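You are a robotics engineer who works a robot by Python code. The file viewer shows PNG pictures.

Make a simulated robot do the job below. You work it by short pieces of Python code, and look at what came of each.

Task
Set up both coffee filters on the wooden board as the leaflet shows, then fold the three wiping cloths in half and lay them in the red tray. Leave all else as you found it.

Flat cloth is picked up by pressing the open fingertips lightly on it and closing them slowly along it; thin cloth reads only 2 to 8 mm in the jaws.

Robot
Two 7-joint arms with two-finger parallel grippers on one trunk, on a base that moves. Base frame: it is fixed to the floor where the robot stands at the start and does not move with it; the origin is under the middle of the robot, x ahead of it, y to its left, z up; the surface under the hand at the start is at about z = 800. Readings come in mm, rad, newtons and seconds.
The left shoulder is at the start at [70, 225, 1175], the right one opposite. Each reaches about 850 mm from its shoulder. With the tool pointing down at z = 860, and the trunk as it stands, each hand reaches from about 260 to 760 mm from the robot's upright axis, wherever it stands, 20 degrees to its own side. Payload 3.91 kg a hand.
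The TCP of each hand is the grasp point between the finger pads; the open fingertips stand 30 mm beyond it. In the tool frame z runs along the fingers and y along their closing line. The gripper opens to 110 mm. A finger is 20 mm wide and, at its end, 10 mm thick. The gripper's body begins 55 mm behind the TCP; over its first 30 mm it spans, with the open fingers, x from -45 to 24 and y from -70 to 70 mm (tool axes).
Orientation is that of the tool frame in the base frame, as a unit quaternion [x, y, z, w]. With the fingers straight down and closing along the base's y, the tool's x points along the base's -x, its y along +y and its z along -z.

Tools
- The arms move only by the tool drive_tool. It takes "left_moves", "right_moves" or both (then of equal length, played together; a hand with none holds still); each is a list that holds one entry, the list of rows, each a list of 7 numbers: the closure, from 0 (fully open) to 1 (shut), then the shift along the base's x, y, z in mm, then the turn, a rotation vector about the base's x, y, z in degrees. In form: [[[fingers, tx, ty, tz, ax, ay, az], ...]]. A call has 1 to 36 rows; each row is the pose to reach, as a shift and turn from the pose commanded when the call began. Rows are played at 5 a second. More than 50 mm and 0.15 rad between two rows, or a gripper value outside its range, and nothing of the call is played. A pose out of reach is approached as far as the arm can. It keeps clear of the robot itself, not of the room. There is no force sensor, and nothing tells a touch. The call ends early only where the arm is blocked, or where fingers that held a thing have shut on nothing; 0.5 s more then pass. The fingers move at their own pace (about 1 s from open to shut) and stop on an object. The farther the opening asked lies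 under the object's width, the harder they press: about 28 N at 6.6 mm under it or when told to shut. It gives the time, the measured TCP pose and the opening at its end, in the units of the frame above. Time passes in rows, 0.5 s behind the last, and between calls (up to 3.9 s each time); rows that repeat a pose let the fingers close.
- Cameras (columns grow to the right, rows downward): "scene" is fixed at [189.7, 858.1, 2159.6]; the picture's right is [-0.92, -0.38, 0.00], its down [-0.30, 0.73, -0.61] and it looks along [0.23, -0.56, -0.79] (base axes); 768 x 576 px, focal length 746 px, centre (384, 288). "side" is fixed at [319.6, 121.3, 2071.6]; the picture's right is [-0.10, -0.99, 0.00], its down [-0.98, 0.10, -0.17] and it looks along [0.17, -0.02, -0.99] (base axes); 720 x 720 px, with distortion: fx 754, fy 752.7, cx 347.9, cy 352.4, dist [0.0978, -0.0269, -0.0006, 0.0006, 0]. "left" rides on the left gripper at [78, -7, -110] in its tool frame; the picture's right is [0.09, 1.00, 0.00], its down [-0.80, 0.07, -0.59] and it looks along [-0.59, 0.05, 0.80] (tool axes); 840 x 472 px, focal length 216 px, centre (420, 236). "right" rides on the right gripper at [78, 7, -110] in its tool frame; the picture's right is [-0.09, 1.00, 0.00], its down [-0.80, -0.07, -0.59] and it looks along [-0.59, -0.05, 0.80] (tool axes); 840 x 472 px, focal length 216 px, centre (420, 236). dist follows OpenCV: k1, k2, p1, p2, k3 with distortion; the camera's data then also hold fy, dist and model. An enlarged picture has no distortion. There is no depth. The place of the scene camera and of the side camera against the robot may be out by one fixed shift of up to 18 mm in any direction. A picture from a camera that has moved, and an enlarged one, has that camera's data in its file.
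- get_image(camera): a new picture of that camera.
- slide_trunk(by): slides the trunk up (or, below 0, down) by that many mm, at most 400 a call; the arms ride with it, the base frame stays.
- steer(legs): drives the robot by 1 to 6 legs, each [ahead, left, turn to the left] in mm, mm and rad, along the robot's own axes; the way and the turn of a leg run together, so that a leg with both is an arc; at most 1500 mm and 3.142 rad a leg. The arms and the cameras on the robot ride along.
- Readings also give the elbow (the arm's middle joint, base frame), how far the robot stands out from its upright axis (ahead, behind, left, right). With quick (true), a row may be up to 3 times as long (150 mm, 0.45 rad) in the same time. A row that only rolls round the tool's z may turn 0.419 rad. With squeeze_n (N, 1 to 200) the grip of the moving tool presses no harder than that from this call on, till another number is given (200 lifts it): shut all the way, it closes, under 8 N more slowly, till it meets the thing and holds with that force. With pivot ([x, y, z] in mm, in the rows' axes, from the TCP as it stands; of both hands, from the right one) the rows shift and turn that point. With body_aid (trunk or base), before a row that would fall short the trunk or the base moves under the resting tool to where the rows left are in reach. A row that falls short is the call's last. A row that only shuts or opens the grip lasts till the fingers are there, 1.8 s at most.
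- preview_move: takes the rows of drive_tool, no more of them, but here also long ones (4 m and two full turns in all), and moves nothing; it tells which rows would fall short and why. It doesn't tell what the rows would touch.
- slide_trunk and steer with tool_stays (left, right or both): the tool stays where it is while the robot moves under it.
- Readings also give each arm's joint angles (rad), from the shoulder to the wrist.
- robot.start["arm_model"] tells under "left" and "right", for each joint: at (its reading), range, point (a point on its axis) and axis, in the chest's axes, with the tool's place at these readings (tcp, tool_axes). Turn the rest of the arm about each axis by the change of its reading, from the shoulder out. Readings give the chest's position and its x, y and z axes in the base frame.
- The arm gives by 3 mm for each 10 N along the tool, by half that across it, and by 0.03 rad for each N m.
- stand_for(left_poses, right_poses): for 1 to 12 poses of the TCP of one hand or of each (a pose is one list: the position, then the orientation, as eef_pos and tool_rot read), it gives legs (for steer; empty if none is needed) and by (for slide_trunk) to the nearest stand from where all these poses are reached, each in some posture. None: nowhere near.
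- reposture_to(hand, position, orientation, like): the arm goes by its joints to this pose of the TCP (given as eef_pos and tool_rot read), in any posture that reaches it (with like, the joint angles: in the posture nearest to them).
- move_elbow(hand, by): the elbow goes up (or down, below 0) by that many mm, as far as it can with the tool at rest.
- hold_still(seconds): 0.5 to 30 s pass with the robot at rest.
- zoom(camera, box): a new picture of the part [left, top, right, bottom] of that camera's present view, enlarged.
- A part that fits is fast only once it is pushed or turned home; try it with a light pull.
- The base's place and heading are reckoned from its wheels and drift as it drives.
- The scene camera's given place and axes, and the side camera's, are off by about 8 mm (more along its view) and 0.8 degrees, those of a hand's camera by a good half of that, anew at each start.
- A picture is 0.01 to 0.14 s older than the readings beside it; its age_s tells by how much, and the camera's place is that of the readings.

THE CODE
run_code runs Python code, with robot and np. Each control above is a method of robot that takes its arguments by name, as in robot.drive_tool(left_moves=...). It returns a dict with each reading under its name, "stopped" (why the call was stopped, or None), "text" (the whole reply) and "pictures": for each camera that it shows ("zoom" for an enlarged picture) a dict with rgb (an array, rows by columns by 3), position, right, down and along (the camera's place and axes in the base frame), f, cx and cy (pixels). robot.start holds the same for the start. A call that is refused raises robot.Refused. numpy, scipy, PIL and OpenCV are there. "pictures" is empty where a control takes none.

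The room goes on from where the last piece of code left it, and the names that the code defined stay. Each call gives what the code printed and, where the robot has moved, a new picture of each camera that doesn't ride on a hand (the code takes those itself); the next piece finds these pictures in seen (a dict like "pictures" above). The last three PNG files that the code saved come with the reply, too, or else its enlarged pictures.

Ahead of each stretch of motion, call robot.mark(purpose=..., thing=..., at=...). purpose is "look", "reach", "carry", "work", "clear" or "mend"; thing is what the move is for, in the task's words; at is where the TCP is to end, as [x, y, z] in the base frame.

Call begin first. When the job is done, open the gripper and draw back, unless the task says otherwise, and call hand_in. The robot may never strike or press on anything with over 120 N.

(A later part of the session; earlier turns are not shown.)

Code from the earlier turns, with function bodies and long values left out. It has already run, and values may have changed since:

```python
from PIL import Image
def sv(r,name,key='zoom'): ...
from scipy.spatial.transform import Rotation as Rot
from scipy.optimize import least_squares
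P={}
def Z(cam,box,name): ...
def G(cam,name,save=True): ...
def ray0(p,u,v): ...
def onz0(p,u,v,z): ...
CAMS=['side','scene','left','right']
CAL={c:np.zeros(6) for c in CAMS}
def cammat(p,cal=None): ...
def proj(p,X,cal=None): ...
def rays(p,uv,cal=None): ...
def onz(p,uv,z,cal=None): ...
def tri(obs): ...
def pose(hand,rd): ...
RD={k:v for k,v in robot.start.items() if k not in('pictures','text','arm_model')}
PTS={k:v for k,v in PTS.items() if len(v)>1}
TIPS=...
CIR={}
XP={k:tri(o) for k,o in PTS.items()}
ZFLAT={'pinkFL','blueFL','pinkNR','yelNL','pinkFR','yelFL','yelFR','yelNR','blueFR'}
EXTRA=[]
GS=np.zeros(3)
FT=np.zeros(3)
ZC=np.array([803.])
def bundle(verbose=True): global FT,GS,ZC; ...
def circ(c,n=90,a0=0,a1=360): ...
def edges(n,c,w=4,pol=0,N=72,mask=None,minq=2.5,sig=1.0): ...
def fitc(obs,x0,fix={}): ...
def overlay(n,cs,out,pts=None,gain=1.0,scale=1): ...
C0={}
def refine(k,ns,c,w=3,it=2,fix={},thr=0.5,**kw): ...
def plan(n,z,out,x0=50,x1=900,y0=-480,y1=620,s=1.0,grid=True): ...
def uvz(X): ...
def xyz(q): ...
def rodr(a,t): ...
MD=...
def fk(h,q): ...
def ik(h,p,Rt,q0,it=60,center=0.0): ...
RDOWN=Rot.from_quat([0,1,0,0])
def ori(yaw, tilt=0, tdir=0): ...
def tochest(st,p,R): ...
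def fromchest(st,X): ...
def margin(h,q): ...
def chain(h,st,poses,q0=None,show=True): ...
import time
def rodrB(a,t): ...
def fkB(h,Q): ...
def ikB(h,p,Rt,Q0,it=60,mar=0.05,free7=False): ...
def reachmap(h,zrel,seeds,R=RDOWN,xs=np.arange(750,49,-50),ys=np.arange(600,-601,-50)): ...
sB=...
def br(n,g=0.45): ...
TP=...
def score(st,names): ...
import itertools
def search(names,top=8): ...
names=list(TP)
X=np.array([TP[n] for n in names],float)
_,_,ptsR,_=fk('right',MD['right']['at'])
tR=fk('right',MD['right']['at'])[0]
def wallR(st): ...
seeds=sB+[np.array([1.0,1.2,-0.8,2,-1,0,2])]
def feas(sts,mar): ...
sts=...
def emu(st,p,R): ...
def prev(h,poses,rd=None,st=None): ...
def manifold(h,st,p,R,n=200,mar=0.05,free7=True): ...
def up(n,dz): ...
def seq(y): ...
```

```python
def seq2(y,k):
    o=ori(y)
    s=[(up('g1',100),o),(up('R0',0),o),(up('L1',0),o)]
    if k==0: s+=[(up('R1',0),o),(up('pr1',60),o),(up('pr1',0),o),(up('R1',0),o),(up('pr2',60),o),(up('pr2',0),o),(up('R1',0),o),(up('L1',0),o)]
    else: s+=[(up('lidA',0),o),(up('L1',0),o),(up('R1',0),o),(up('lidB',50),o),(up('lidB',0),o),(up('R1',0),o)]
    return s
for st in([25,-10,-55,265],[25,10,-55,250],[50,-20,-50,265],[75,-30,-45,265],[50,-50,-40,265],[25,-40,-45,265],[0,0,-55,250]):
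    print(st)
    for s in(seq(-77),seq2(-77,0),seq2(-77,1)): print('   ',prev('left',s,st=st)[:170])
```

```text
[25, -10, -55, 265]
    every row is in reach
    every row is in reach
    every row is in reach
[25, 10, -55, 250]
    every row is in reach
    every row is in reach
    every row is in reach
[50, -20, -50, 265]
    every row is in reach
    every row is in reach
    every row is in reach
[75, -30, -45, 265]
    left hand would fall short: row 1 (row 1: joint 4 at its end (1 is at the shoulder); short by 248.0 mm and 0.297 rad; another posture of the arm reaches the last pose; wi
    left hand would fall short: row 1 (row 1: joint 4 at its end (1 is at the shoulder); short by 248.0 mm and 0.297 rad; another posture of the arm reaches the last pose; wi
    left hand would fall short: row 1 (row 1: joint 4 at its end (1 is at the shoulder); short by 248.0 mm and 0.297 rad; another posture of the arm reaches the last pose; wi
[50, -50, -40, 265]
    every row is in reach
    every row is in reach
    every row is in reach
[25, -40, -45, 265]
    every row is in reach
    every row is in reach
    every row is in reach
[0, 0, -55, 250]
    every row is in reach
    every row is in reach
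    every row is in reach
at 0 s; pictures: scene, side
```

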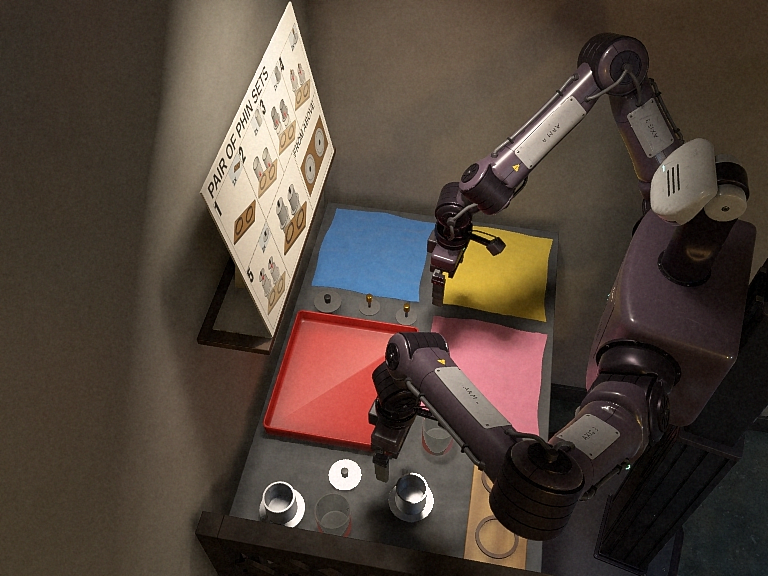

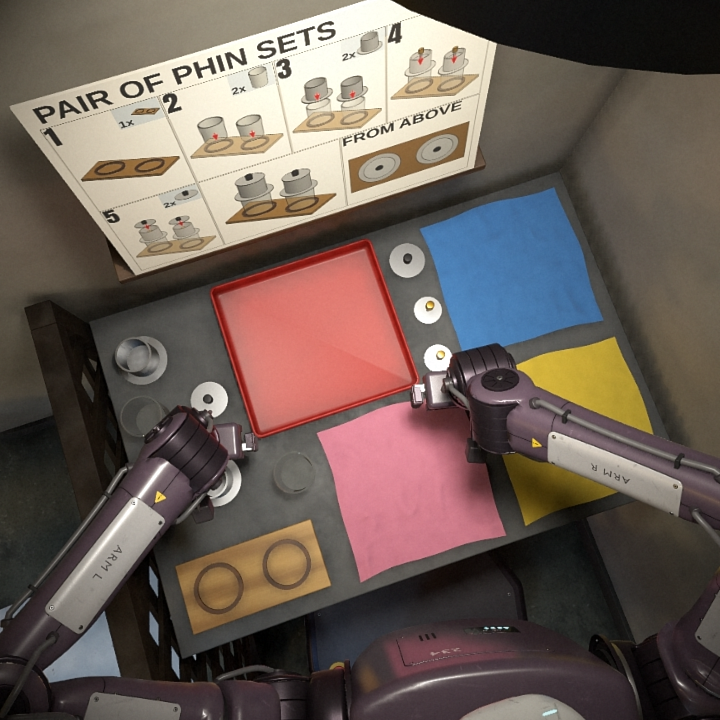

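```python
from scipy.ndimage import gaussian_filter1d
from scipy.spatial.transform import Slerp
STAND=0; ODO={0:np.zeros(4)}   # told -> world: dx,dy,dtheta(deg),dz about the stand's base point
OB={0:np.zeros(3)}
def t2w(X,k=None,odo=None):
    k=STAND if k is None else k;o=(ODO if odo is None else odo)[k];return Rot.from_euler('z',o[2],degrees=True).apply(np.asarray(X,float)-OB[k])+OB[k]+[o[0],o[1],o[3]]
def w2t(X,k=None):
    k=STAND if k is None else k;o=ODO[k];return Rot.from_euler('z',-o[2],degrees=True).apply(np.asarray(X,float)-OB[k]-[o[0],o[1],o[3]])+OB[k]
def RZ(k=None): return Rot.from_euler('z',ODO[STAND if k is None else k][2],degrees=True)
CMD={h:pose(h,RD) for h in('left','right')};GRIP={'left':0.,'right':0.}
def upd(r,resync=False,quiet=False):
    global RD
    RD={k:v for k,v in r.items() if k not in('pictures','text')}
    for h in CMD:
        t,R=pose(h,RD)
        if resync or r['stopped']: CMD[h]=(t,R)
    if not quiet: status()
def status():
    print('t',RD['time'],'stopped',RD['stopped'],'chest',RD['chest position'],'base',RD['robot x, y, heading'])
    for h in CMD:
        t,R=pose(h,RD);print(' ',h,'world',t2w(t).round(1),'uvz',uvz(t2w(t)).round(1),'lag',(t-CMD[h][0]).round(1),np.degrees((R*CMD[h][1].inv()).as_rotvec()).round(2),'w',RD[h+'_gripper_width'],'q',np.round(RD[h+'_joint angles'],2).tolist(),'elb',uvz(t2w(RD[h+'_elbow'])).round(0))
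def cur(h): return t2w(CMD[h][0]),RZ()*CMD[h][1]
def gw(w): return float(np.clip(1-w/110.,0,1))
def dense(h,wps,sm):
    # wps: (pos, rot or None, width or None)
    p,R=cur(h);ps=[p];Rs=[R];gs=[GRIP[h]]
    for w in wps:
        ps.append(np.array(w[0],float));Rs.append(w[1] if len(w)>1 and w[1] is not None else Rs[-1]);gs.append(gw(w[2]) if len(w)>2 and w[2] is not None else gs[-1])
    return np.array(ps),np.array([(r*R.inv()).as_rotvec() for r in Rs]),np.array(gs),R
def plan_rows(spec,vmax=44,v0=14,v1=8,acc=12,sm=14,wmax=0.135):
    D={h:dense(h,w,sm) for h,w in spec.items()}
    L=np.max([np.maximum(np.linalg.norm(np.diff(d[0],axis=0),axis=1),np.linalg.norm(np.diff(d[1],axis=0),axis=1)*vmax/wmax) for d in D.values()],0);L=np.maximum(L,0.5)
    S=np.r_[0,np.cumsum(L)];n=int(S[-1])+2;s=np.linspace(0,S[-1],n);F={}
    for h,d in D.items():
        A=np.c_[d[0],d[1],d[2]];Y=np.stack([np.interp(s,S,A[:,j]) for j in range(7)],1)
        if sm and n>4:
            k=min(n-1,int(4*sm));Ye=np.vstack([2*Y[0]-Y[k:0:-1],Y,2*Y[-1]-Y[-2:-k-2:-1]]);Y=gaussian_filter1d(Ye,min(sm,k/4),axis=0)[k:k+n]
        F[h]=Y
    v=np.minimum(vmax,np.minimum(np.sqrt(v0**2*0.4+2*acc*s),np.sqrt(v1**2*0.4+2*acc*0.6*(S[-1]-s))))
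    T=np.r_[0,np.cumsum(np.diff(s)/((v[1:]+v[:-1])/2))];N=max(1,int(np.ceil(T[-1])));si=np.interp(np.linspace(0,T[-1],N+1)[1:],T,s);out={}
    for h,Y in F.items():
        Yi=np.stack([np.interp(si,s,Y[:,j]) for j in range(7)],1)
        out[h]=[(y[:3],Rot.from_rotvec(y[3:6])*D[h][3],float(np.clip(y[6],0,1))) for y in Yi]
    return out
def torows(h,ps):
    t0,R0=CMD[h];return [[float(g)]+[float(x) for x in w2t(p)-t0]+[float(x) for x in np.degrees((RZ().inv()*R*R0.inv()).as_rotvec())] for p,R,g in ps]
def play(PS,check=True,quiet=False,**kw):
    a={h+'_moves':[torows(h,ps)] for h,ps in PS.items()}
    if check:
        t=robot.preview_move(**a)['text']
        if 'every row is in reach' not in t: print('PREVIEW:',t);return None
    r=robot.drive_tool(**a,**kw)
    for h,ps in PS.items(): CMD[h]=(w2t(ps[-1][0]),RZ().inv()*ps[-1][1]);GRIP[h]=ps[-1][2]
    upd(r,quiet=quiet)
    if r['stopped']: print(r['text'])
    return r
def go(h,wps,then=None,kw={},**k):
    PS=plan_rows({h:wps},**k)
    if then is not None: p,R,g=PS[h][-1];PS[h].append((p,R,gw(then)))
    print(len(PS[h]),'rows');return play(PS,**kw)
def mark(pu,th,at): robot.mark(purpose=pu,thing=th,at=[round(float(x),1) for x in w2t(at)])
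print(prev('right',[([335,-70,1007],ori(-77.5+5))]))
mark('reach','glass',[335,-70,1007])
r=go('right',[([335,-70,1007],ori(-77.5+5))])
print(RD['stands out'])
```

```text
every row is in reach
13 rows
t 3.6 stopped None chest [3.7, 1.2, 1174.8] base [2.4, 2.9, -0.0]
  left world [404.2 316.8 977. ] uvz [463.2 221.8 977. ] lag [ 0.1 -0.2  0.2] [ 0.    0.11 -0.  ] w 110.0 q [-0.47, 2.17, 0.45, 2.11, -1.2, 0.4, 2.46] elb [ 263.  421. 1325.]
  right world [ 333.6  -71.1 1007.6] uvz [ 310.3 -141.6 1007.6] lag [-1.4 -1.1  0.6] [-0.   -0.    0.07] w 110.0 q [2.53, 0.4, -2.13, 2.3, -0.9, 0.57, -1.61] elb [ 164. -372. 1400.]
[460.0, 260.0, 550.0, 400.0]
at 4 s; pictures: scene, side
```

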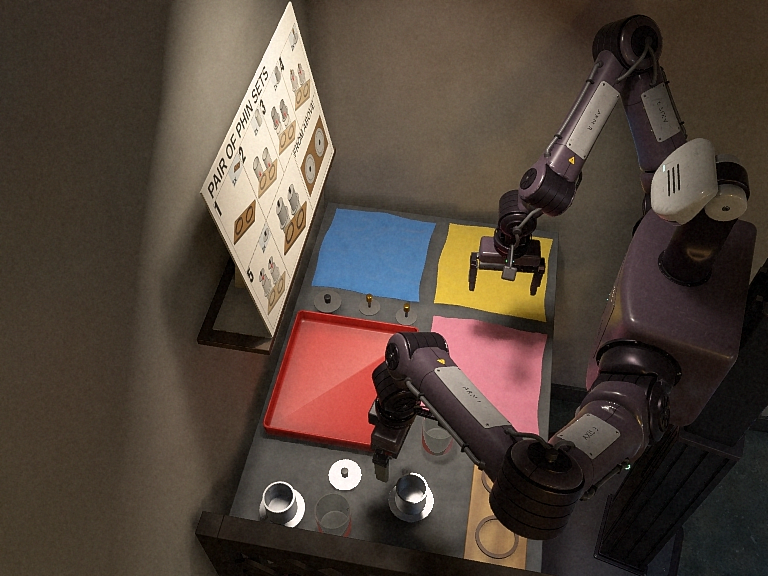

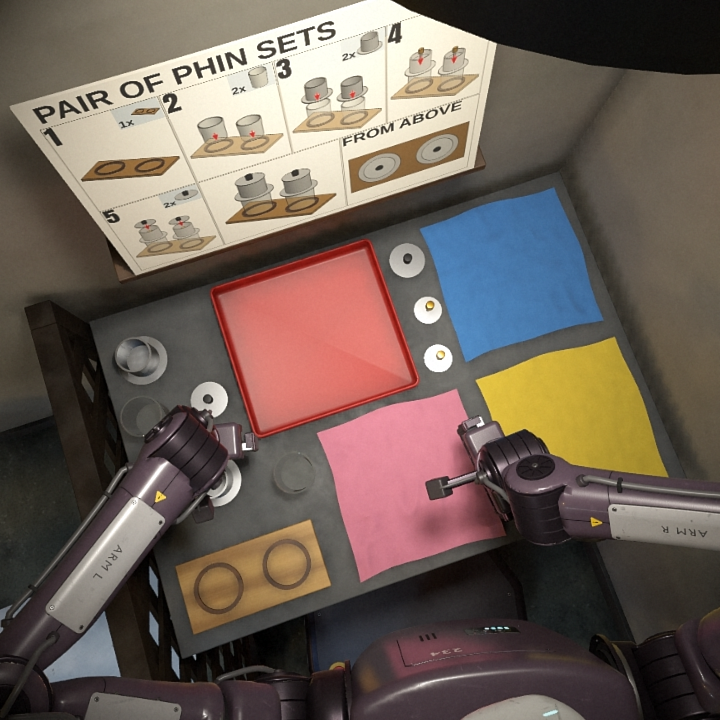

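```python
def Z(cam,box,name,save=True):
    r=robot.zoom(camera=cam,box=[int(b) for b in box]); p=dict(r['pictures']['zoom']); p['cam']=cam; p['rd']=dict(RD);p['st']=STAND
    P[name]=p
    if save: Image.fromarray(p['rgb']).save(name+'.png')
    return p
def G(cam,name,save=True):
    r=robot.get_image(camera=cam); p=dict(r['pictures'][cam]); p['cam']=cam; p['rd']=dict(RD);p['st']=STAND
    P[name]=p
    if save: Image.fromarray(p['rgb']).save(name+'.png')
    return p
Z('side',[400,170,680,450],'s14');Z('scene',[300,190,570,400],'c11');G('right','r6')
t,R=pose('right',RD);Q,pts=manifold('right',[2.4,2.9,0,0],t,R,n=400)
q0=np.array(RD['right_joint angles']);g=np.abs(Q-q0)[:,:6].max(1)<0.9
E=fromchest([2.4,2.9,0,0],pts[g][:,3]);o=np.argsort(E[:,2])[::-1]
for i in o[::max(1,len(o)//12)]: print(E[i].round(0),round(np.hypot(*E[i][:2])),Q[g][i].round(2))
```

```text
[ 154. -236. 1461.] 282 [ 2.92  0.08 -2.51  2.33 -0.25  0.67 -1.43]
[ 193. -283. 1441.] 343 [ 2.76  0.25 -2.36  2.32 -0.55  0.64 -1.52]
[ 252. -334. 1385.] 419 [ 2.47  0.44 -2.08  2.29 -0.98  0.56 -1.64]
[ 268. -344. 1365.] 437 [ 2.37  0.48 -1.98  2.28 -1.1   0.53  4.62]
[ 272. -346. 1360.] 440 [ 2.35  0.49 -1.96  2.28 -1.12  0.52  4.61]
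[ 279. -350. 1349.] 448 [ 2.3   0.5  -1.91  2.27 -1.18  0.51 -1.68]
[ 296. -356. 1322.] 463 [ 2.18  0.53 -1.79  2.26 -1.31  0.46 -1.71]
[ 298. -357. 1317.] 466 [ 2.15  0.53 -1.77  2.26 -1.33  0.46 -1.72]
[ 304. -359. 1306.] 471 [ 2.1   0.54 -1.72  2.25 -1.38  0.44 -1.72]
[ 305. -359. 1305.] 471 [ 2.1   0.54 -1.71  2.25 -1.38  0.44 -1.72]
[ 306. -359. 1302.] 472 [ 2.08  0.54 -1.7   2.25 -1.4   0.43 -1.73]
[ 308. -359. 1300.] 473 [ 2.07  0.54 -1.69  2.25 -1.41  0.43  4.55]
[ 308. -359. 1299.] 473 [ 2.07  0.54 -1.68  2.25 -1.41  0.43 -1.73]
[ 308. -360. 1298.] 474 [ 2.07  0.54 -1.68  2.25 -1.42  0.42 -1.73]
at 4 s; pictures: s14.png, c11.png, r6.png
```

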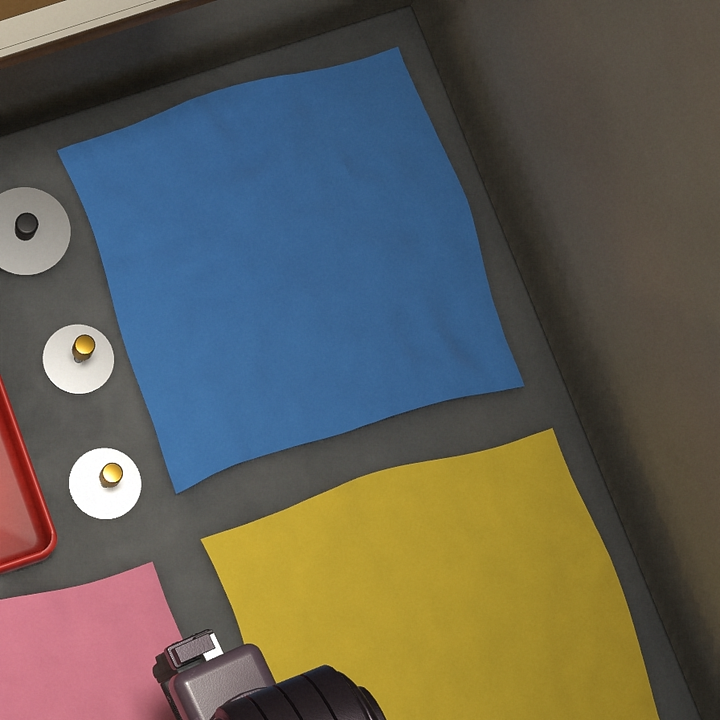

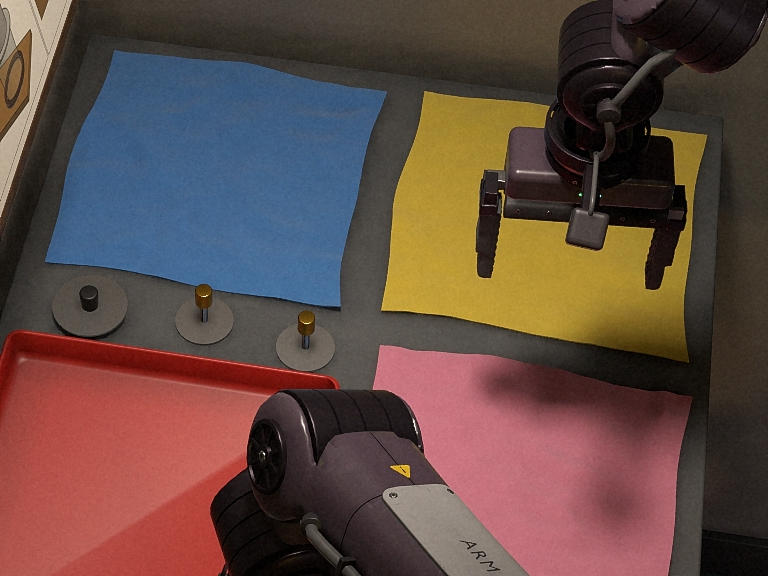

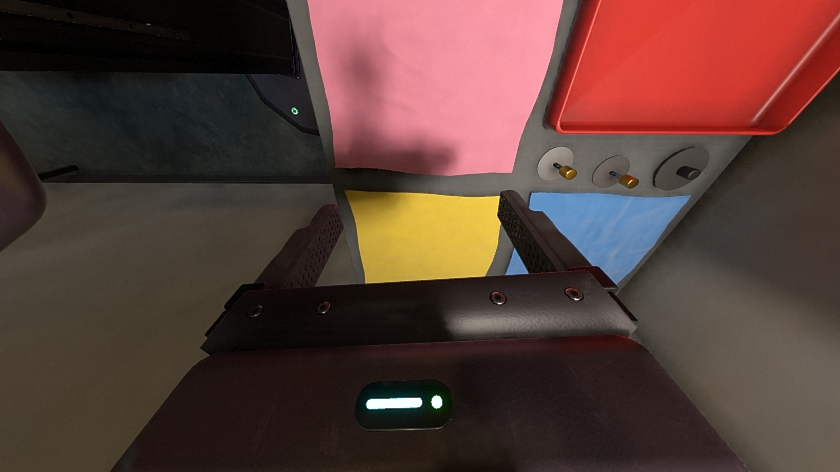

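```python
Z('right',[490,120,720,240],'r7',save=False);Z('right',[310,130,410,210],'r8',save=False)
_=Z('side',[330,370,540,600],'s15',save=False)
mark('reach','glass',[360,205,980])
r=robot.move_elbow(hand='right',by=35);upd(r);print(RD['stands out'])
r=robot.slide_trunk(by=258);upd(r,resync=True);print(RD['trunk travel left (down, up)'])
```

```text
t 4.4 stopped None chest [3.1, 1.9, 1175.2] base [2.4, 2.9, -0.0]
  left world [403.8 317.3 976.9] uvz [462.9 222.4 976.9] lag [-0.3  0.3  0.1] [ 0.    0.11 -0.  ] w 110.0 q [-0.47, 2.17, 0.45, 2.11, -1.2, 0.4, 2.46] elb [ 263.  420. 1325.]
  right world [ 333.1  -70.6 1007.8] uvz [ 309.9 -141.  1007.8] lag [-1.9 -0.6  0.8] [-0.16 -0.02  0.16] w 110.0 q [2.7, 0.3, -2.3, 2.31, -0.65, 0.61, -1.55] elb [ 138. -336. 1433.]
[460.0, 260.0, 550.0, 370.0]
t 8.2 stopped None chest [4.8, 1.8, 1432.7] base [2.4, 2.9, -0.0]
  left world [ 404.6  317.  1234. ] uvz [ 463.6  221.9 1234. ] lag [0. 0. 0.] [0. 0. 0.] w 110.0 q [-0.47, 2.17, 0.45, 2.12, -1.2, 0.4, 2.46] elb [ 263.  421. 1582.]
  right world [ 334.   -70.4 1265.2] uvz [ 310.8 -141.  1265.2] lag [0. 0. 0.] [0. 0. 0.] w 110.0 q [2.7, 0.3, -2.3, 2.31, -0.65, 0.61, -1.54] elb [ 137. -336. 1691.]
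[-928.0, 12.0]
at 8 s; pictures: scene, side, 081_zoom.png, 082_zoom.png, 083_zoom.png
```

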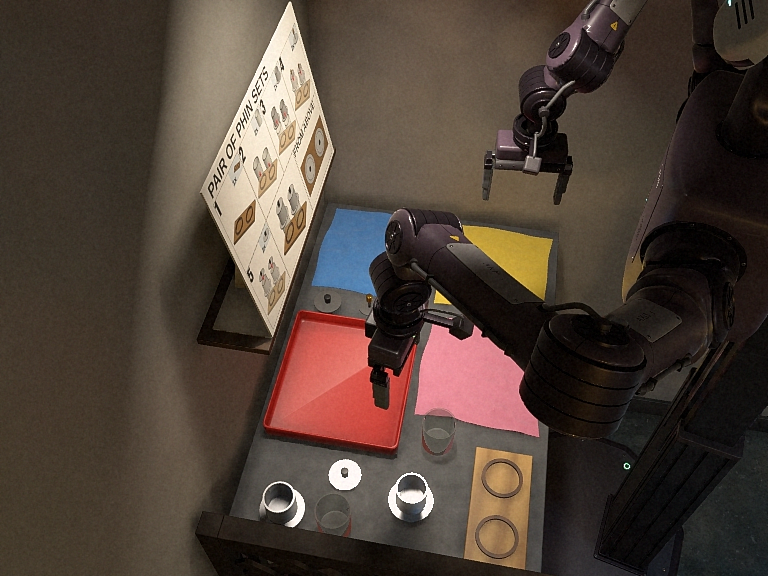

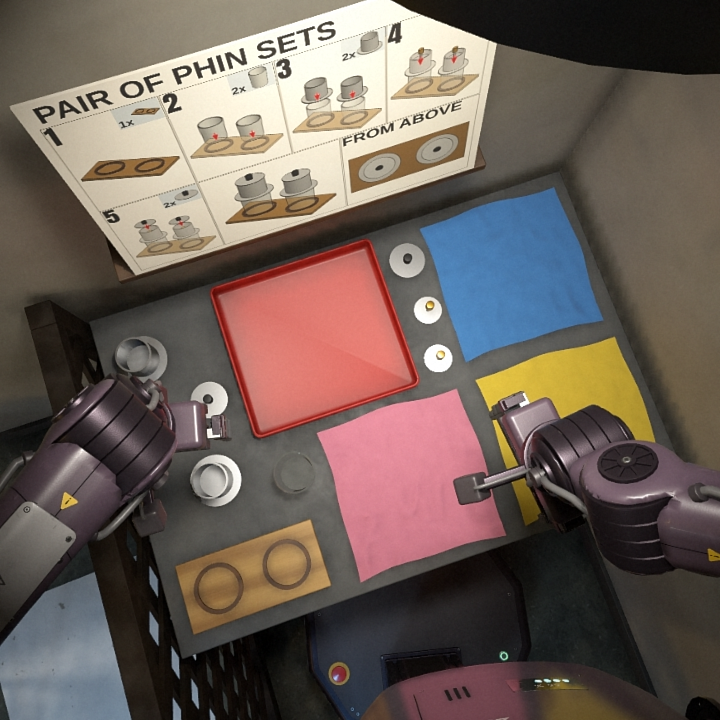

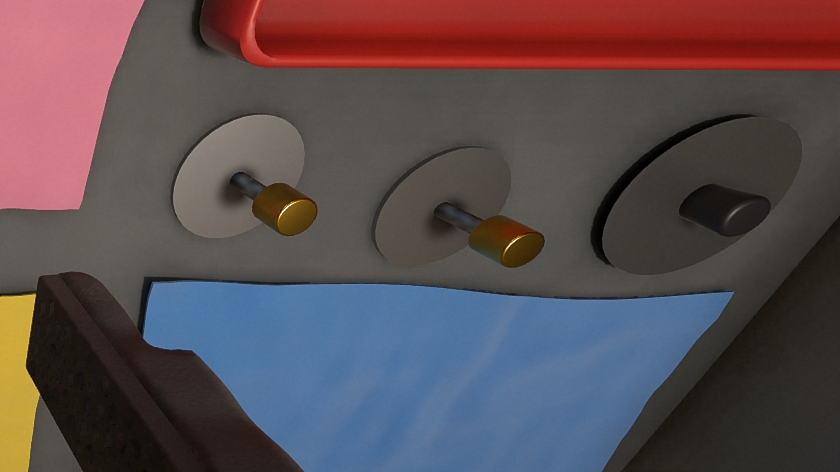

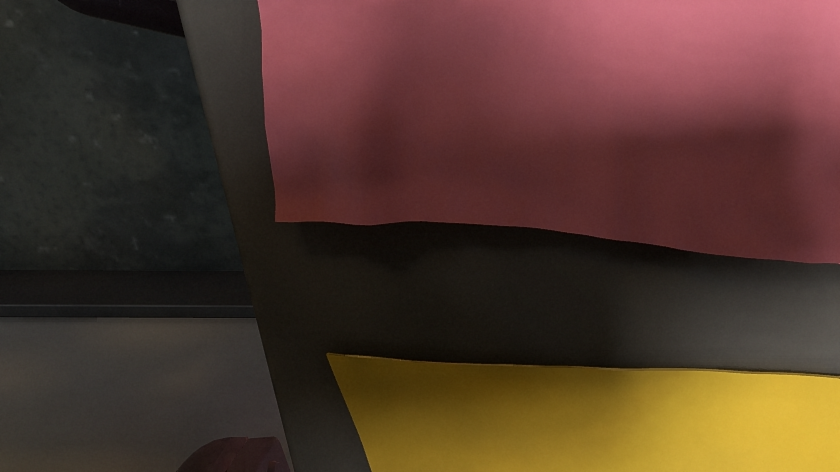

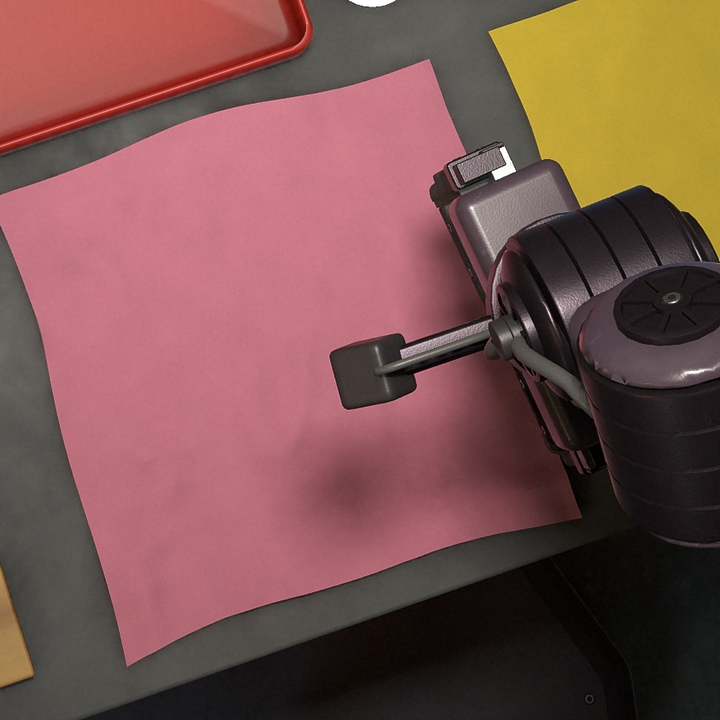

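```python
Z('scene',[430,440,560,570],'c12',save=False);Z('scene',[375,400,505,530],'c13',save=False);Z('side',[180,420,320,540],'s16',save=False);Z('side',[175,525,330,630],'s17',save=False)
G('left','l6',save=False)
st=[20,0,-53,258]
# one arc from (2.4,2.9,0) to the stand
def leg(st):
    x,y,a=RD['robot x, y, heading'];tg=w2t([st[0],st[1],0]);da=np.radians(st[2]-ODO[STAND][2])-a
    d=Rot.from_euler('z',-a-da/2).apply([tg[0]-x,tg[1]-y,0])*(1 if abs(da)<1e-6 else (da/2)/np.sin(da/2));return [float(d[0]),float(d[1]),float(da)]
print(leg(st))
r=robot.steer(legs=[leg(st)])
STAND=1;ODO[1]=np.zeros(4);OB[1]=np.array(r['robot x, y, heading'][:2]+[0.]);upd(r,resync=True);print(r['text'])
G('left','l7')
```

```text
[17.66803224486837, 5.4500130476276265, -0.9250245035569946]
t 11.1 stopped None chest [23.0, -5.3, 1432.7] base [19.6, -3.9, -0.94]
  left world [ 514.2 -140.6 1234.6] uvz [ 471.6 -248.6 1234.6] lag [0. 0. 0.] [0. 0. 0.] w 110.0 q [-0.46, 2.17, 0.45, 2.12, -1.2, 0.4, 2.46] elb [ 513.   31. 1582.]
  right world [ 159.5 -313.6 1265.6] uvz [  87.8 -340.7 1265.6] lag [0. 0. 0.] [0. 0. 0.] w 110.0 q [2.7, 0.3, -2.3, 2.31, -0.65, 0.62, -1.54] elb [-172. -315. 1691.]
time: 11.1
left_eef_pos: [514.2, -140.6, 1234.6]
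left_tool_rot: [0.452, 0.892, 0.0, -0.002]
left_gripper_width: 110.0
left_joint angles: [-0.464, 2.168, 0.45, 2.115, -1.204, 0.398, 2.461]
left_elbow: [494.0, 141.0, 1582.0]
right_eef_pos: [159.5, -313.6, 1265.6]
right_tool_rot: [0.891, 0.454, 0.0, 0.0]
right_gripper_width: 110.0
right_joint angles: [2.704, 0.297, -2.297, 2.314, -0.649, 0.616, -1.543]
right_elbow: [-100.0, -345.0, 1691.0]
trunk travel left (down, up): [-928.0, 12.0]
robot x, y, heading: [19.6, -3.9, -0.94]
stands out: [460.0, 260.0, 550.0, 370.0]
chest position: [23.0, -5.3, 1432.7]
chest axes: [[0.5916, -0.8062, -0.0031], [0.8062, 0.5916, -0.0016], [0.0031, -0.0015, 1.0]]
at 11 s; pictures: scene, side, l7.png
```

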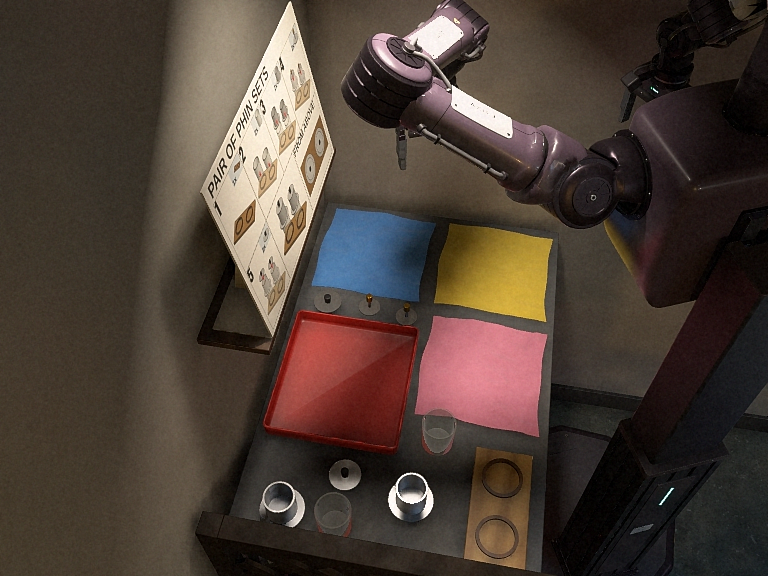

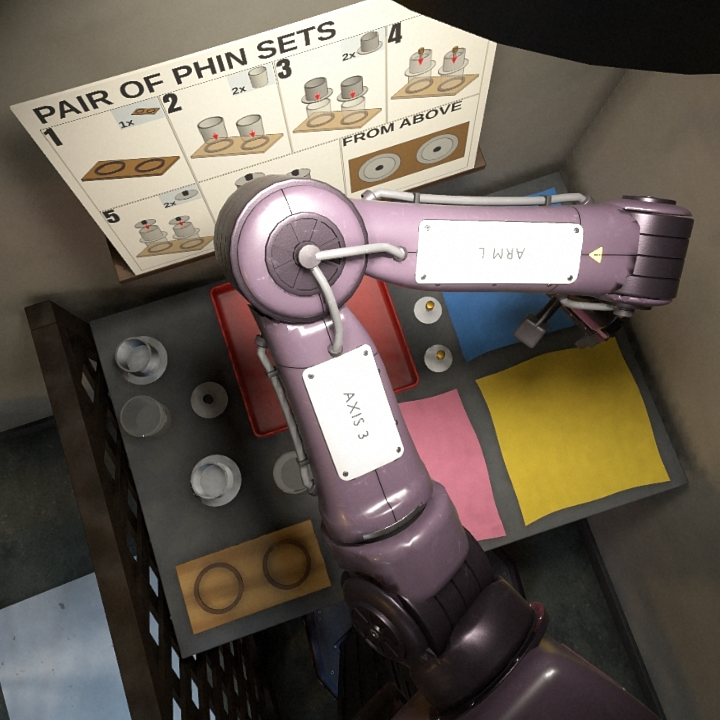

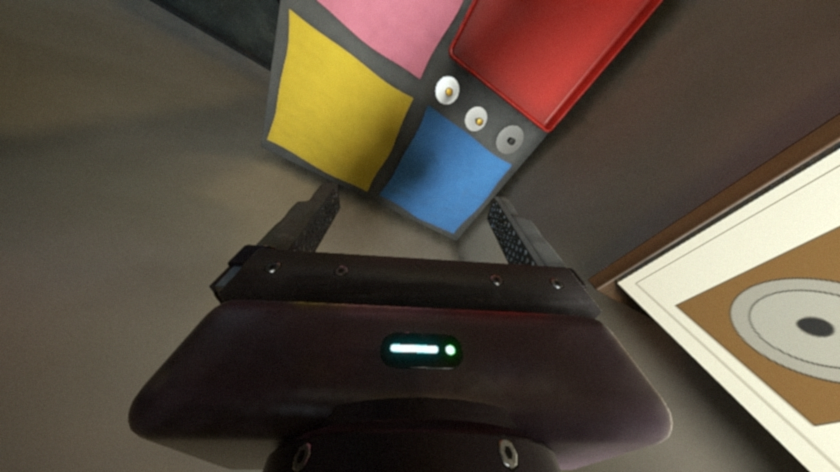

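```python
Z('left',[400,55,540,175],'l8',save=False);Z('left',[255,0,435,200],'l9',save=False);Z('scene',[415,200,570,340],'c14',save=False)
def cammat(p,cal=None):
    cal=CAL if cal is None else cal
    if '_R' not in p:
        U_,_,Vt=np.linalg.svd(np.array([p['right'],p['down'],p['along']],float).T);p['_R']=U_@Vt
    R=p['_R'];c=cal[p['cam']];o=np.array(p['position'],float)+R@c[:3];R=R@Rot.from_rotvec(np.radians(c[3:])).as_matrix()
    k=p.get('st',0)
    if p['cam'] in('left','right') and k>0:
        od=cal.get('odo',ODO);o=t2w(o,k,od);R=Rot.from_euler('z',od[k][2],degrees=True).as_matrix()@R
    if p['cam'] in('left','right'):
        o=o+cal.get('po',PO).get((p['cam'],p['rd']['time']),0)
    return o,R
PO={}
def bundle(verbose=True):
    global GS,FT,ZC
    pk=list(PTS);ck=list(CIR);sk=[k for k in ODO if k>0]
    used={n for k in pk for n,_ in PTS[k]}|{n for k in ck for n,_ in CIR[k]['obs']}
    ok=sorted({(P[n]['cam'],P[n]['rd']['time']) for n in used if P[n]['cam'] in('left','right')})
    x0=np.concatenate([CAL[c] for c in CAMS]+[GS,FT,ZC]+[XP[k] for k in pk]+[CIR[k]['x'] for k in ck]+[ODO[k] for k in sk]+[PO.get(k,np.zeros(3)) for k in ok])
    def unpack(x):
        cal={c:x[6*i:6*i+6] for i,c in enumerate(CAMS)}
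        gs=x[24:27];ft=x[27:30];zc=x[30:31];i=31
        xp={k:x[i+3*j:i+3*j+3] for j,k in enumerate(pk)};i+=3*len(pk)
        ci={k:x[i+4*j:i+4*j+4] for j,k in enumerate(ck)};i+=4*len(ck)
        cal['odo']={k:x[i+4*j:i+4*j+4] for j,k in enumerate(sk)};cal['odo'][0]=ODO[0];i+=4*len(sk)
        cal['po']={k:x[i+3*j:i+3*j+3] for j,k in enumerate(ok)}
        return cal,gs,ft,zc,xp,ci
    def res(x,rep=False):
        cal,gs,ft,zc,xp,ci=unpack(x);r=[];CM={}
        def cm(n):
            if n not in CM: CM[n]=cammat(P[n],cal)
            return CM[n]
        def pj(n,X):
            o,R=cm(n);Y=(X-o)@R;p=P[n];return np.array([p['cx'],p['cy']])+p['f']*Y[:2]/Y[2]
        for c,n in (('side','s1'),('scene','c1')):
            R=np.array([P[n]['right'],P[n]['down'],P[n]['along']]).T
            r+=[(cal[c][:3]-R.T@gs)/np.array([5,5,8]),cal[c][3:]/0.6]
        r+=[gs/8,ft/0.6,(zc-803)/8]
        for c in('left','right'): r+=[cal[c][:3]/np.array([3,3,5]),cal[c][3:]/0.4]
        for k in sk: r.append(cal['odo'][k]/np.array([10,10,1.5,0.3]))
        for k in ok: r.append(cal['po'][k]/0.5)
        for k in pk:
            for n,uv in PTS[k]:
                e=pj(n,xp[k])-uv; r.append(e/1.2)
                if rep and abs(e).max()>2.5: print('  pt',k,n,e.round(1))
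            if k in ZFLAT: r.append((xp[k][2]-zc)/2.)
        for n,(tx,sy),uv in TIPS:
            p=P[n];h=p['cam'];t,R=pose(h,p['rd']);w=p['rd'][h+'_gripper_width']
            e=pj(n,t+cal['po'].get((h,p['rd']['time']),0)+R.apply([np.sign(tx)*(10+ft[0]),sy*(w/2+ft[1]),30+ft[2]]))-uv; r.append(e/2.5)
            if rep and abs(e).max()>4: print('  tip',n,e.round(1))
        for k in ck:
            c=ci[k]
            for n,uv in CIR[k]['obs']:
                o,R=cm(n);p=P[n];d=np.c_[(uv-[p['cx'],p['cy']])/p['f'],np.ones(len(uv))]@R.T;X=o+d*((c[2]-o[2])/d[:,2])[:,None]
                e=np.hypot(X[:,0]-c[0],X[:,1]-c[1])-c[3]
                r.append(e/(0.25*np.sqrt(max(1,len(e)/6))))
                if rep and np.sqrt((e**2).mean())>0.35: print('  c',k,n,len(e),'rms %.2f mean %.2f'%(np.sqrt((e**2).mean()),e.mean()))
        for f in EXTRA: r.append(np.array(f(cal,xp,ci,zc[0])))
        return np.concatenate(r)
    s=least_squares(res,x0,loss='soft_l1',f_scale=1.5,x_scale='jac',max_nfev=25,ftol=1e-5)
    cal,GS,FT,ZC,xp,ci=unpack(s.x)
    for c in CAMS: CAL[c]=cal[c].copy()
    XP.update(xp);PO.update(cal['po'])
    for k in sk: ODO[k]=cal['odo'][k].copy()
    for k in ck: CIR[k]['x']=ci[k].copy()
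    if verbose:
        res(s.x,True)
        print('cost %.1f'%s.cost,{c:CAL[c].round(2).tolist() for c in CAMS},FT.round(2),ZC.round(1),'odo',{k:ODO[k].round(2).tolist() for k in sk},'po',{k:v.round(1).tolist() for k,v in list(PO.items())[-5:]})
        print({k:CIR[k]['x'].round(1).tolist() for k in ck})
    return s
def addc(k,n,w=3,thr=0.5,c=None,**kw):
    c=CIR[k]['x'] if c is None else c
    u=edges(n,c,w,**kw)
    if len(u)<6: print('few',k,n);return
    c2,_=fitc([(n,u)],c,{2:c[2],3:c[3]});u=edges(n,c2,max(2,w//2),**kw)
    if len(u)<6: print('few',k,n);return
    c2,_=fitc([(n,u)],c2,{2:c[2]});X=onz(P[n],u,c2[2]);e=np.abs(np.hypot(X[:,0]-c2[0],X[:,1]-c2[1])-c2[3]);u=u[e<thr]
    if k not in CIR: CIR[k]={'x':np.array(c,float),'obs':[]}
    CIR[k]['obs']=[o for o in CIR[k]['obs'] if o[0]!=n]+[(n,u)];print(k,n,len(u),(c2-c).round(1));return c2
for k in('pr1','pr2','lidB'): addc(k,'r7',6);addc(k,'l8',10)
addc('g1','c13',minq=0.8);addc('chB','c13');addc('flB','c13');addc('chB','s16');addc('flB','s16')
addc('ringLo','c12');addc('ringLi','c12');addc('ringLo','s17');addc('ringLi','s17')
for k in('ringRo','ringRi'): addc(k,'s17',c=C0[k]);addc(k,'c12',c=C0[k])
PTS['pr1top'].append(('r7',(297,217)));PTS['pr2top'].append(('r7',(524,250)));PTS['lidBtop'].append(('r7',(745,216)))
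PTS['pinkFR']+=[('r7',(80,209)),('s14',(152,562))];PTS['blueFL'].append(('r7',(733,292)));PTS['pinkNR'].append(('r8',(275,222)));PTS['yelNL'].append(('r8',(327,353)))
PTS['yelFL']=[('r3',(802,6)),('s14',(201,539)),('c11',(382,310))];PTS['yelFR']=[('s5',(594,461)),('c11',(424,91))];PTS['blueNR']=[('s5',(564,416)),('c11',(387,91))]
PTS['blueNL']=[('s14',(176,494)),('r7',(151,282))];PTS['yelNR']=[('c3',(707,135)),('r0',(51,12))]
t0=time.time();s=bundle();print(time.time()-t0)
cs=[v['x'] for v in CIR.values()]
Image.fromarray(np.vstack([overlay('l8',cs,None),overlay('l9',cs,None,pts=proj(P['l9'],np.array(list(XP.values()))))])).save('a.png')
overlay('c12',cs,'b.png');overlay('s17',cs,'c.png');pass
```

```text
pr1 r7 64 [-1.  -0.9  0.   0. ]
pr1 l8 6 [-1.1  1.3  0.  -0.8]
pr2 r7 52 [-1.2 -0.9  0.  -0.1]
pr2 l8 7 [-0.   2.2  0.   0.2]
lidB r7 57 [-1.3 -0.7  0.   0.7]
lidB l8 8 [  1.2 -15.1   0.    0.2]
g1 c13 65 [-0.2 -0.3  0.  -0. ]
chB c13 63 [0.1 0.  0.  0.1]
flB c13 55 [-0.1  0.   0.   0.1]
chB s16 61 [ 0.4 -0.5  0.   0. ]
flB s16 70 [ 0.2 -0.1  0.  -0.1]
ringLo c12 61 [-0.3 -0.2  0.  -0.3]
ringLi c12 47 [-0.1  0.   0.   0.3]
ringLo s17 68 [-0.1 -0.   0.   0.2]
ringLi s17 60 [-0.   0.   0.  -0.2]
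ringRo s17 68 [ 0.  0.  0. -0.]
ringRo c12 53 [-0.1 -0.3  0.  -0.3]
ringRi s17 67 [0. 0. 0. 0.]
ringRi c12 39 [-0.   0.1  0.   0.2]
  pt yelNR c3 [2.9 0.5]
  c g2 s3 62 rms 0.41 mean 0.07
  c lidB r7 57 rms 0.48 mean 0.41
  c lidB l8 8 rms 1.71 mean -0.08
  c pr1 l8 6 rms 0.52 mean -0.15
  c pr2 l8 7 rms 0.39 mean -0.01
  c ringLo s2 72 rms 0.35 mean 0.19
  c ringLo c2 38 rms 0.48 mean -0.08
  c ringLo c12 61 rms 0.37 mean -0.29
  c ringLi s2 69 rms 0.39 mean -0.24
  c ringLi c12 47 rms 0.39 mean 0.31
  c ringLi s17 60 rms 0.38 mean -0.29
cost 198.9 {'side': [-2.75, -6.33, -8.84, 0.34, 0.01, 0.22], 'scene': [-9.83, -2.49, 2.24, 0.16, -0.13, -0.24], 'left': [2.52, 3.85, 0.45, -0.3, 0.42, 0.26], 'right': [1.21, -1.21, 7.82, 0.15, -0.05, 0.03]} [-0.3   0.88 -0.  ] [803.9] odo {1: [-0.45, -6.75, 0.28, -0.01]} po {('left', 0.0): [-0.2, -0.2, 0.0], ('left', 11.1): [-0.0, -0.0, -0.0], ('right', 0.0): [-0.2, 0.3, -0.1], ('right', 3.6): [0.3, -0.1, 0.1]}
{'chA': [576.8, 448.5, 865.1, 29.0], 'chB': [361.7, 340.3, 865.5, 29.0], 'flA': [576.8, 448.6, 808.7, 42.0], 'flB': [361.8, 340.2, 809.1, 42.1], 'g1': [358.7, 205.5, 879.2, 33.0], 'g2': [473.2, 438.0, 878.1, 32.7], 'lidA': [496.9, 341.8, 807.0, 31.1], 'lidB': [705.8, -21.2, 805.6, 31.3], 'pr1': [527.4, -53.7, 802.4, 24.0], 'pr2': [614.0, -46.7, 802.0, 24.0], 'ringLo': [192.2, 346.2, 816.4, 39.4], 'ringLi': [192.3, 346.2, 815.9, 31.8], 'ringRo': [216.6, 235.0, 816.8, 39.3], 'ringRi': [216.7, 234.9, 816.0, 31.8]}
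3.590461254119873
at 11 s; pictures: a.png, b.png, c.png
```

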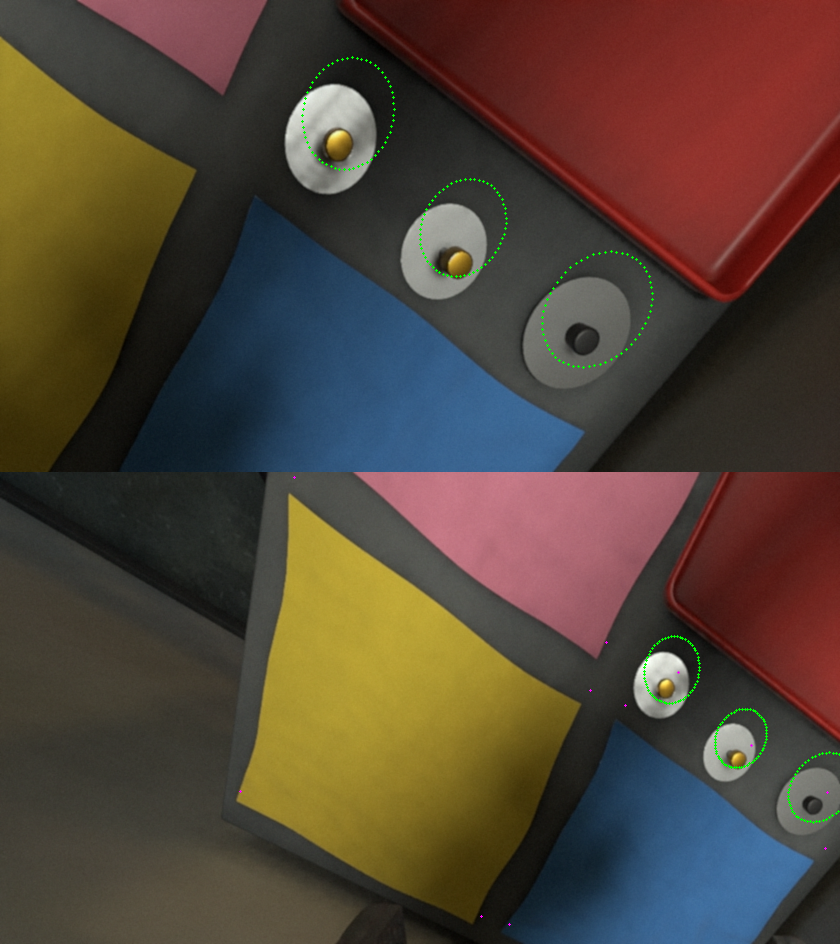

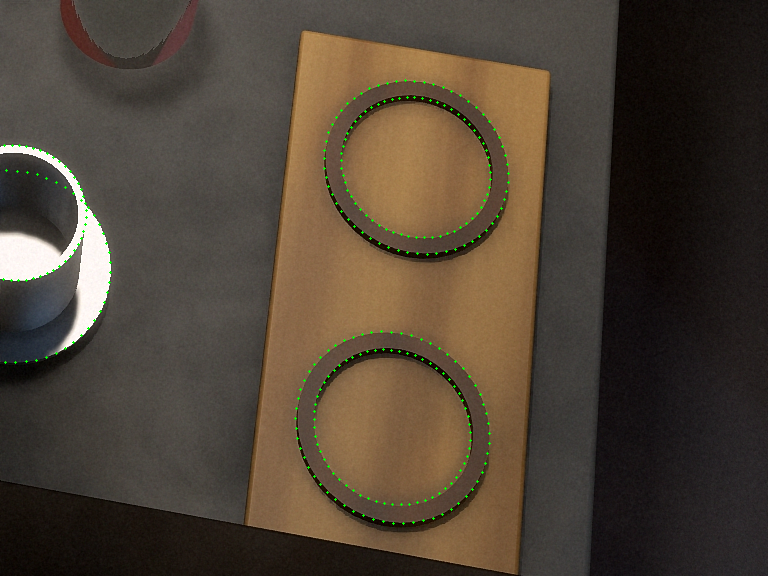

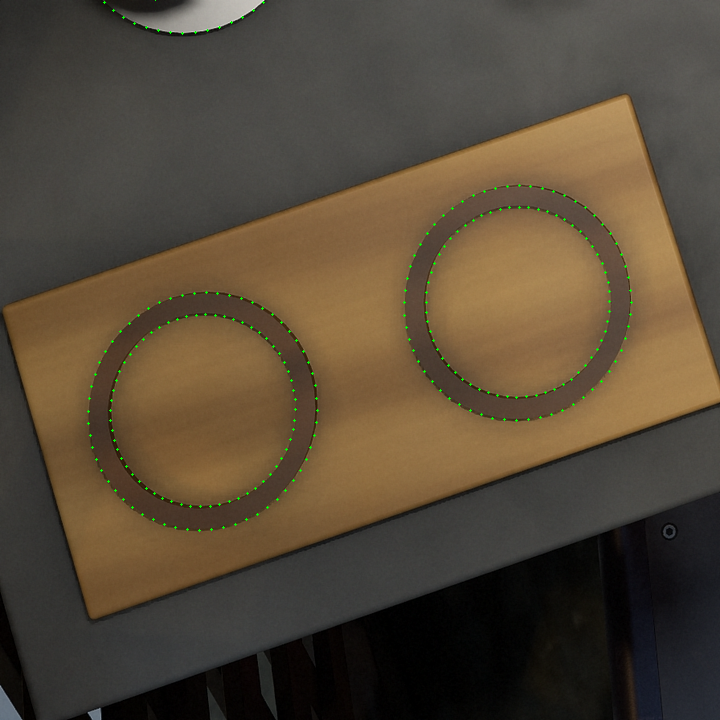

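```python
for k in('pr1','pr2','lidB'): CIR[k]['obs']=[o for o in CIR[k]['obs'] if o[0]!='l8']
PTS['pinkFR'].append(('l8',(223,95)));PTS['yelFL'].append(('l8',(196,170)));PTS['blueNL'].append(('l8',(255,197)));PTS['blueFL'].append(('l8',(585,432)))
PTS['yelNL'].append(('l9',(289,21)));PTS['yelNR'].append(('l9',(236,329)));PTS['yelFR'].append(('l9',(472,451)))
PTS['pr1top'].append(('l8',(339.5,145)));PTS['pr2top'].append(('l8',(460,264)));PTS['lidBtop'].append(('l8',(586,340)))
s=bundle(False)
for k in('pr1','pr2','lidB'): addc(k,'l8',4)
s=bundle()
YAW=-77.5;OL=ori(YAW)
g=CIR['g1']['x']
wps=[([470,60,1090],ori(-68),None),([g[0]+8,g[1]-5,985],OL,92),([g[0],g[1],945],OL,92)]
PS=plan_rows({'left':wps},sm=30);print(len(PS['left']),robot.preview_move(left_moves=[torows('left',PS['left'])])['text'])
```

```text
pr1 l8 72 [ 0.1 -0.   0.   0.3]
pr2 l8 72 [ 0.1 -0.1  0.   0.3]
lidB l8 72 [ 0.4 -0.1  0.  -0.2]
  pt yelNR r0 [0.4 2.8]
  c g2 s3 62 rms 0.40 mean 0.07
  c lidB r7 57 rms 0.55 mean 0.49
  c ringLo s2 72 rms 0.35 mean 0.18
  c ringLo c2 38 rms 0.48 mean -0.07
  c ringLo c12 61 rms 0.37 mean -0.29
  c ringLi s2 69 rms 0.40 mean -0.24
  c ringLi c12 47 rms 0.39 mean 0.31
  c ringLi s17 60 rms 0.38 mean -0.29
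cost 149.2 {'side': [-3.42, -5.81, -9.07, 0.37, 0.04, 0.21], 'scene': [-9.66, -1.28, 1.86, 0.21, -0.14, -0.22], 'left': [2.73, 3.75, 0.55, -0.33, 0.36, 0.22], 'right': [1.05, -1.34, 7.84, 0.1, -0.0, 0.05]} [-0.3   0.85 -0.01] [804.] odo {1: [-1.75, 2.69, 0.84, -0.05]} po {('left', 0.0): [-0.2, -0.1, 0.1], ('left', 11.1): [-0.0, 0.0, -0.2], ('right', 0.0): [-0.1, 0.1, -0.1], ('right', 3.6): [0.3, -0.0, 0.2]}
{'chA': [576.9, 448.5, 865.0, 29.0], 'chB': [361.8, 340.3, 865.3, 29.0], 'flA': [577.0, 448.6, 808.7, 42.0], 'flB': [361.9, 340.2, 809.0, 42.1], 'g1': [358.8, 205.5, 879.2, 33.0], 'g2': [473.3, 438.1, 877.9, 32.7], 'lidA': [497.1, 341.8, 807.0, 31.1], 'lidB': [706.0, -21.2, 806.0, 31.3], 'pr1': [527.6, -53.7, 802.6, 24.0], 'pr2': [614.1, -46.7, 802.4, 24.0], 'ringLo': [192.3, 346.2, 816.1, 39.4], 'ringLi': [192.4, 346.2, 815.6, 31.8], 'ringRo': [216.7, 235.0, 816.6, 39.3], 'ringRi': [216.8, 234.9, 815.8, 31.8]}
15 every row is in reach
at 11 s; pictures: scene, side
```

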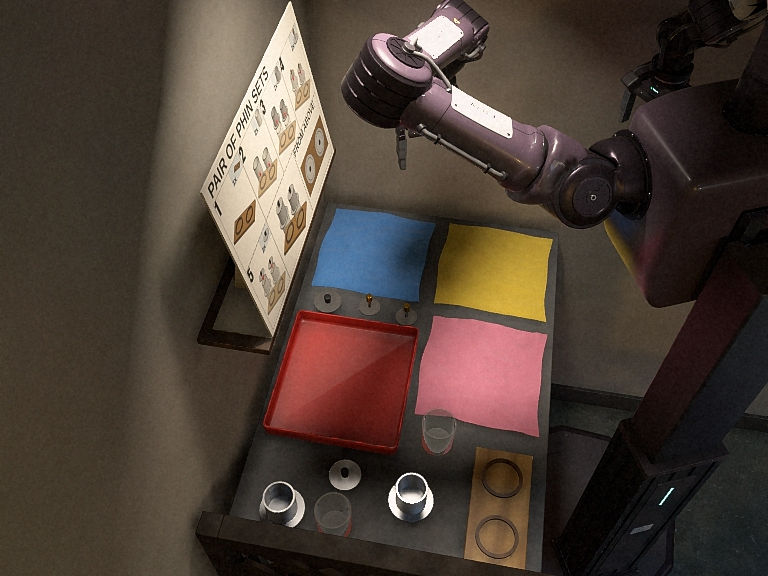

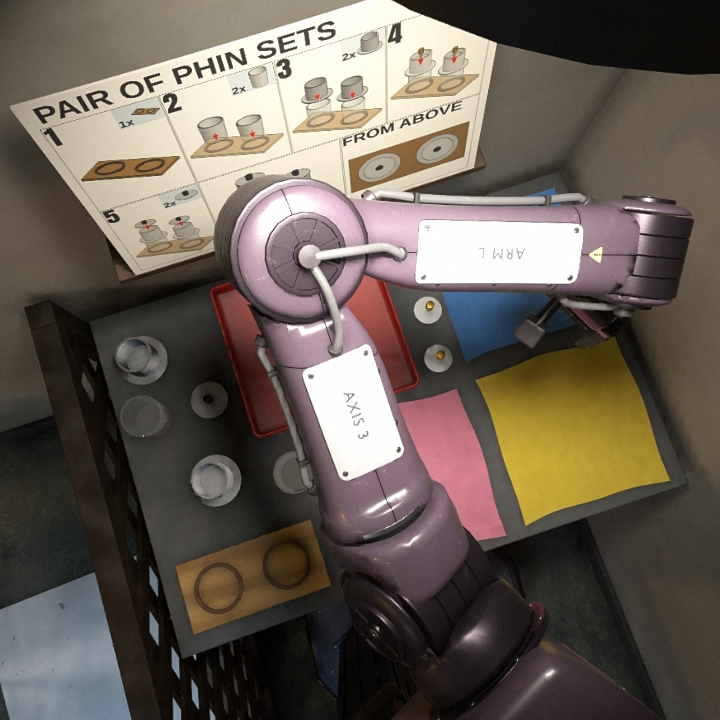

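```python
g=CIR['g1']['x']
mark('reach','glass',[g[0],g[1],879])
wps=[([470,60,1090],ori(-68),None),([g[0]+8,g[1]-5,985],OL,92),([g[0],g[1],930],OL,92)]
r=go('left',wps,sm=30)
def ZC_(cam,c,name,pad=12,base=None):
    p=G(cam,'_tmp',save=False) if base is None else P[base]
    H,W=p['rgb'].shape[:2];uv=proj(p,np.vstack([circ(k,24) for k in c]));lo=np.maximum(uv.min(0)-pad,0);hi=np.minimum(uv.max(0)+pad,[W,H])
    return Z(cam,[lo[0],lo[1],hi[0],hi[1]],name,save=False)
G('left','l10',save=False)
ZC_('left',[CIR['g1']['x']],'l11',base='l10');ZC_('left',[CIR['ringRo']['x']],'l12',base='l10');ZC_('left',[CIR['ringLo']['x']],'l13',base='l10')
cs=[v['x'] for v in CIR.values()]
def grid(ns,out,cs=(),gain=1.3):
    a=[overlay(n,cs,None,gain=gain) for n in ns];H=max(i.shape[0] for i in a);W=max(i.shape[1] for i in a)
    im=np.zeros((H*((len(a)+1)//2),W*min(2,len(a)),3),np.uint8)
    for i,x in enumerate(a): im[H*(i//2):H*(i//2)+x.shape[0],W*(i%2):W*(i%2)+x.shape[1]]=x
    Image.fromarray(im).save(out)
grid(['l10','l11','l12','l13'],'a.png',cs)
```

```text
15 rows
t 15.2 stopped None chest [22.1, -3.8, 1433.7] base [19.6, -3.9, -0.94]
  left world [356.9 205.8 930.7] uvz [393.  123.7 930.7] lag [-1.8  0.3  0.7] [-0.02  0.16  0.11] w 91.0 q [-0.06, 1.71, -1.64, 2.14, 0.14, -0.42, 1.07] elb [ 523.  151. 1456.]
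  right world [ 161.9 -309.2 1265.4] uvz [  91.1 -336.9 1265.4] lag [-0.4 -0.4 -0.1] [ 0.   0.  -0.1] w 110.0 q [2.7, 0.3, -2.3, 2.31, -0.65, 0.61, -1.55] elb [-168. -316. 1691.]
Traceback (most recent call last):
  File "code31", line 11, in <module>
    ZC_('left',[CIR['g1']['x']],'l11',base='l10');ZC_('left',[CIR['ringRo']['x']],'l12',base='l10');ZC_('left',[CIR['ringLo']['x']],'l13',base='l10')
                                                                                                    ~~~^^^^^^^^^^^^^^^^^^^^^^^^^^^^^^^^^^^^^^^^^^^^^^
  File "code31", line 9, in ZC_
    return Z(cam,[lo[0],lo[1],hi[0],hi[1]],name,save=False)
  File "code26", line 3, in Z
    r=robot.zoom(camera=cam,box=[int(b) for b in box]); p=dict(r['pictures']['zoom']); p['cam']=cam; p['rd']=dict(RD);p['st']=STAND
Refused: -50 is not a number from 0 to 472
at 15 s; pictures: scene, side, 103_zoom.png, 104_zoom.png
```

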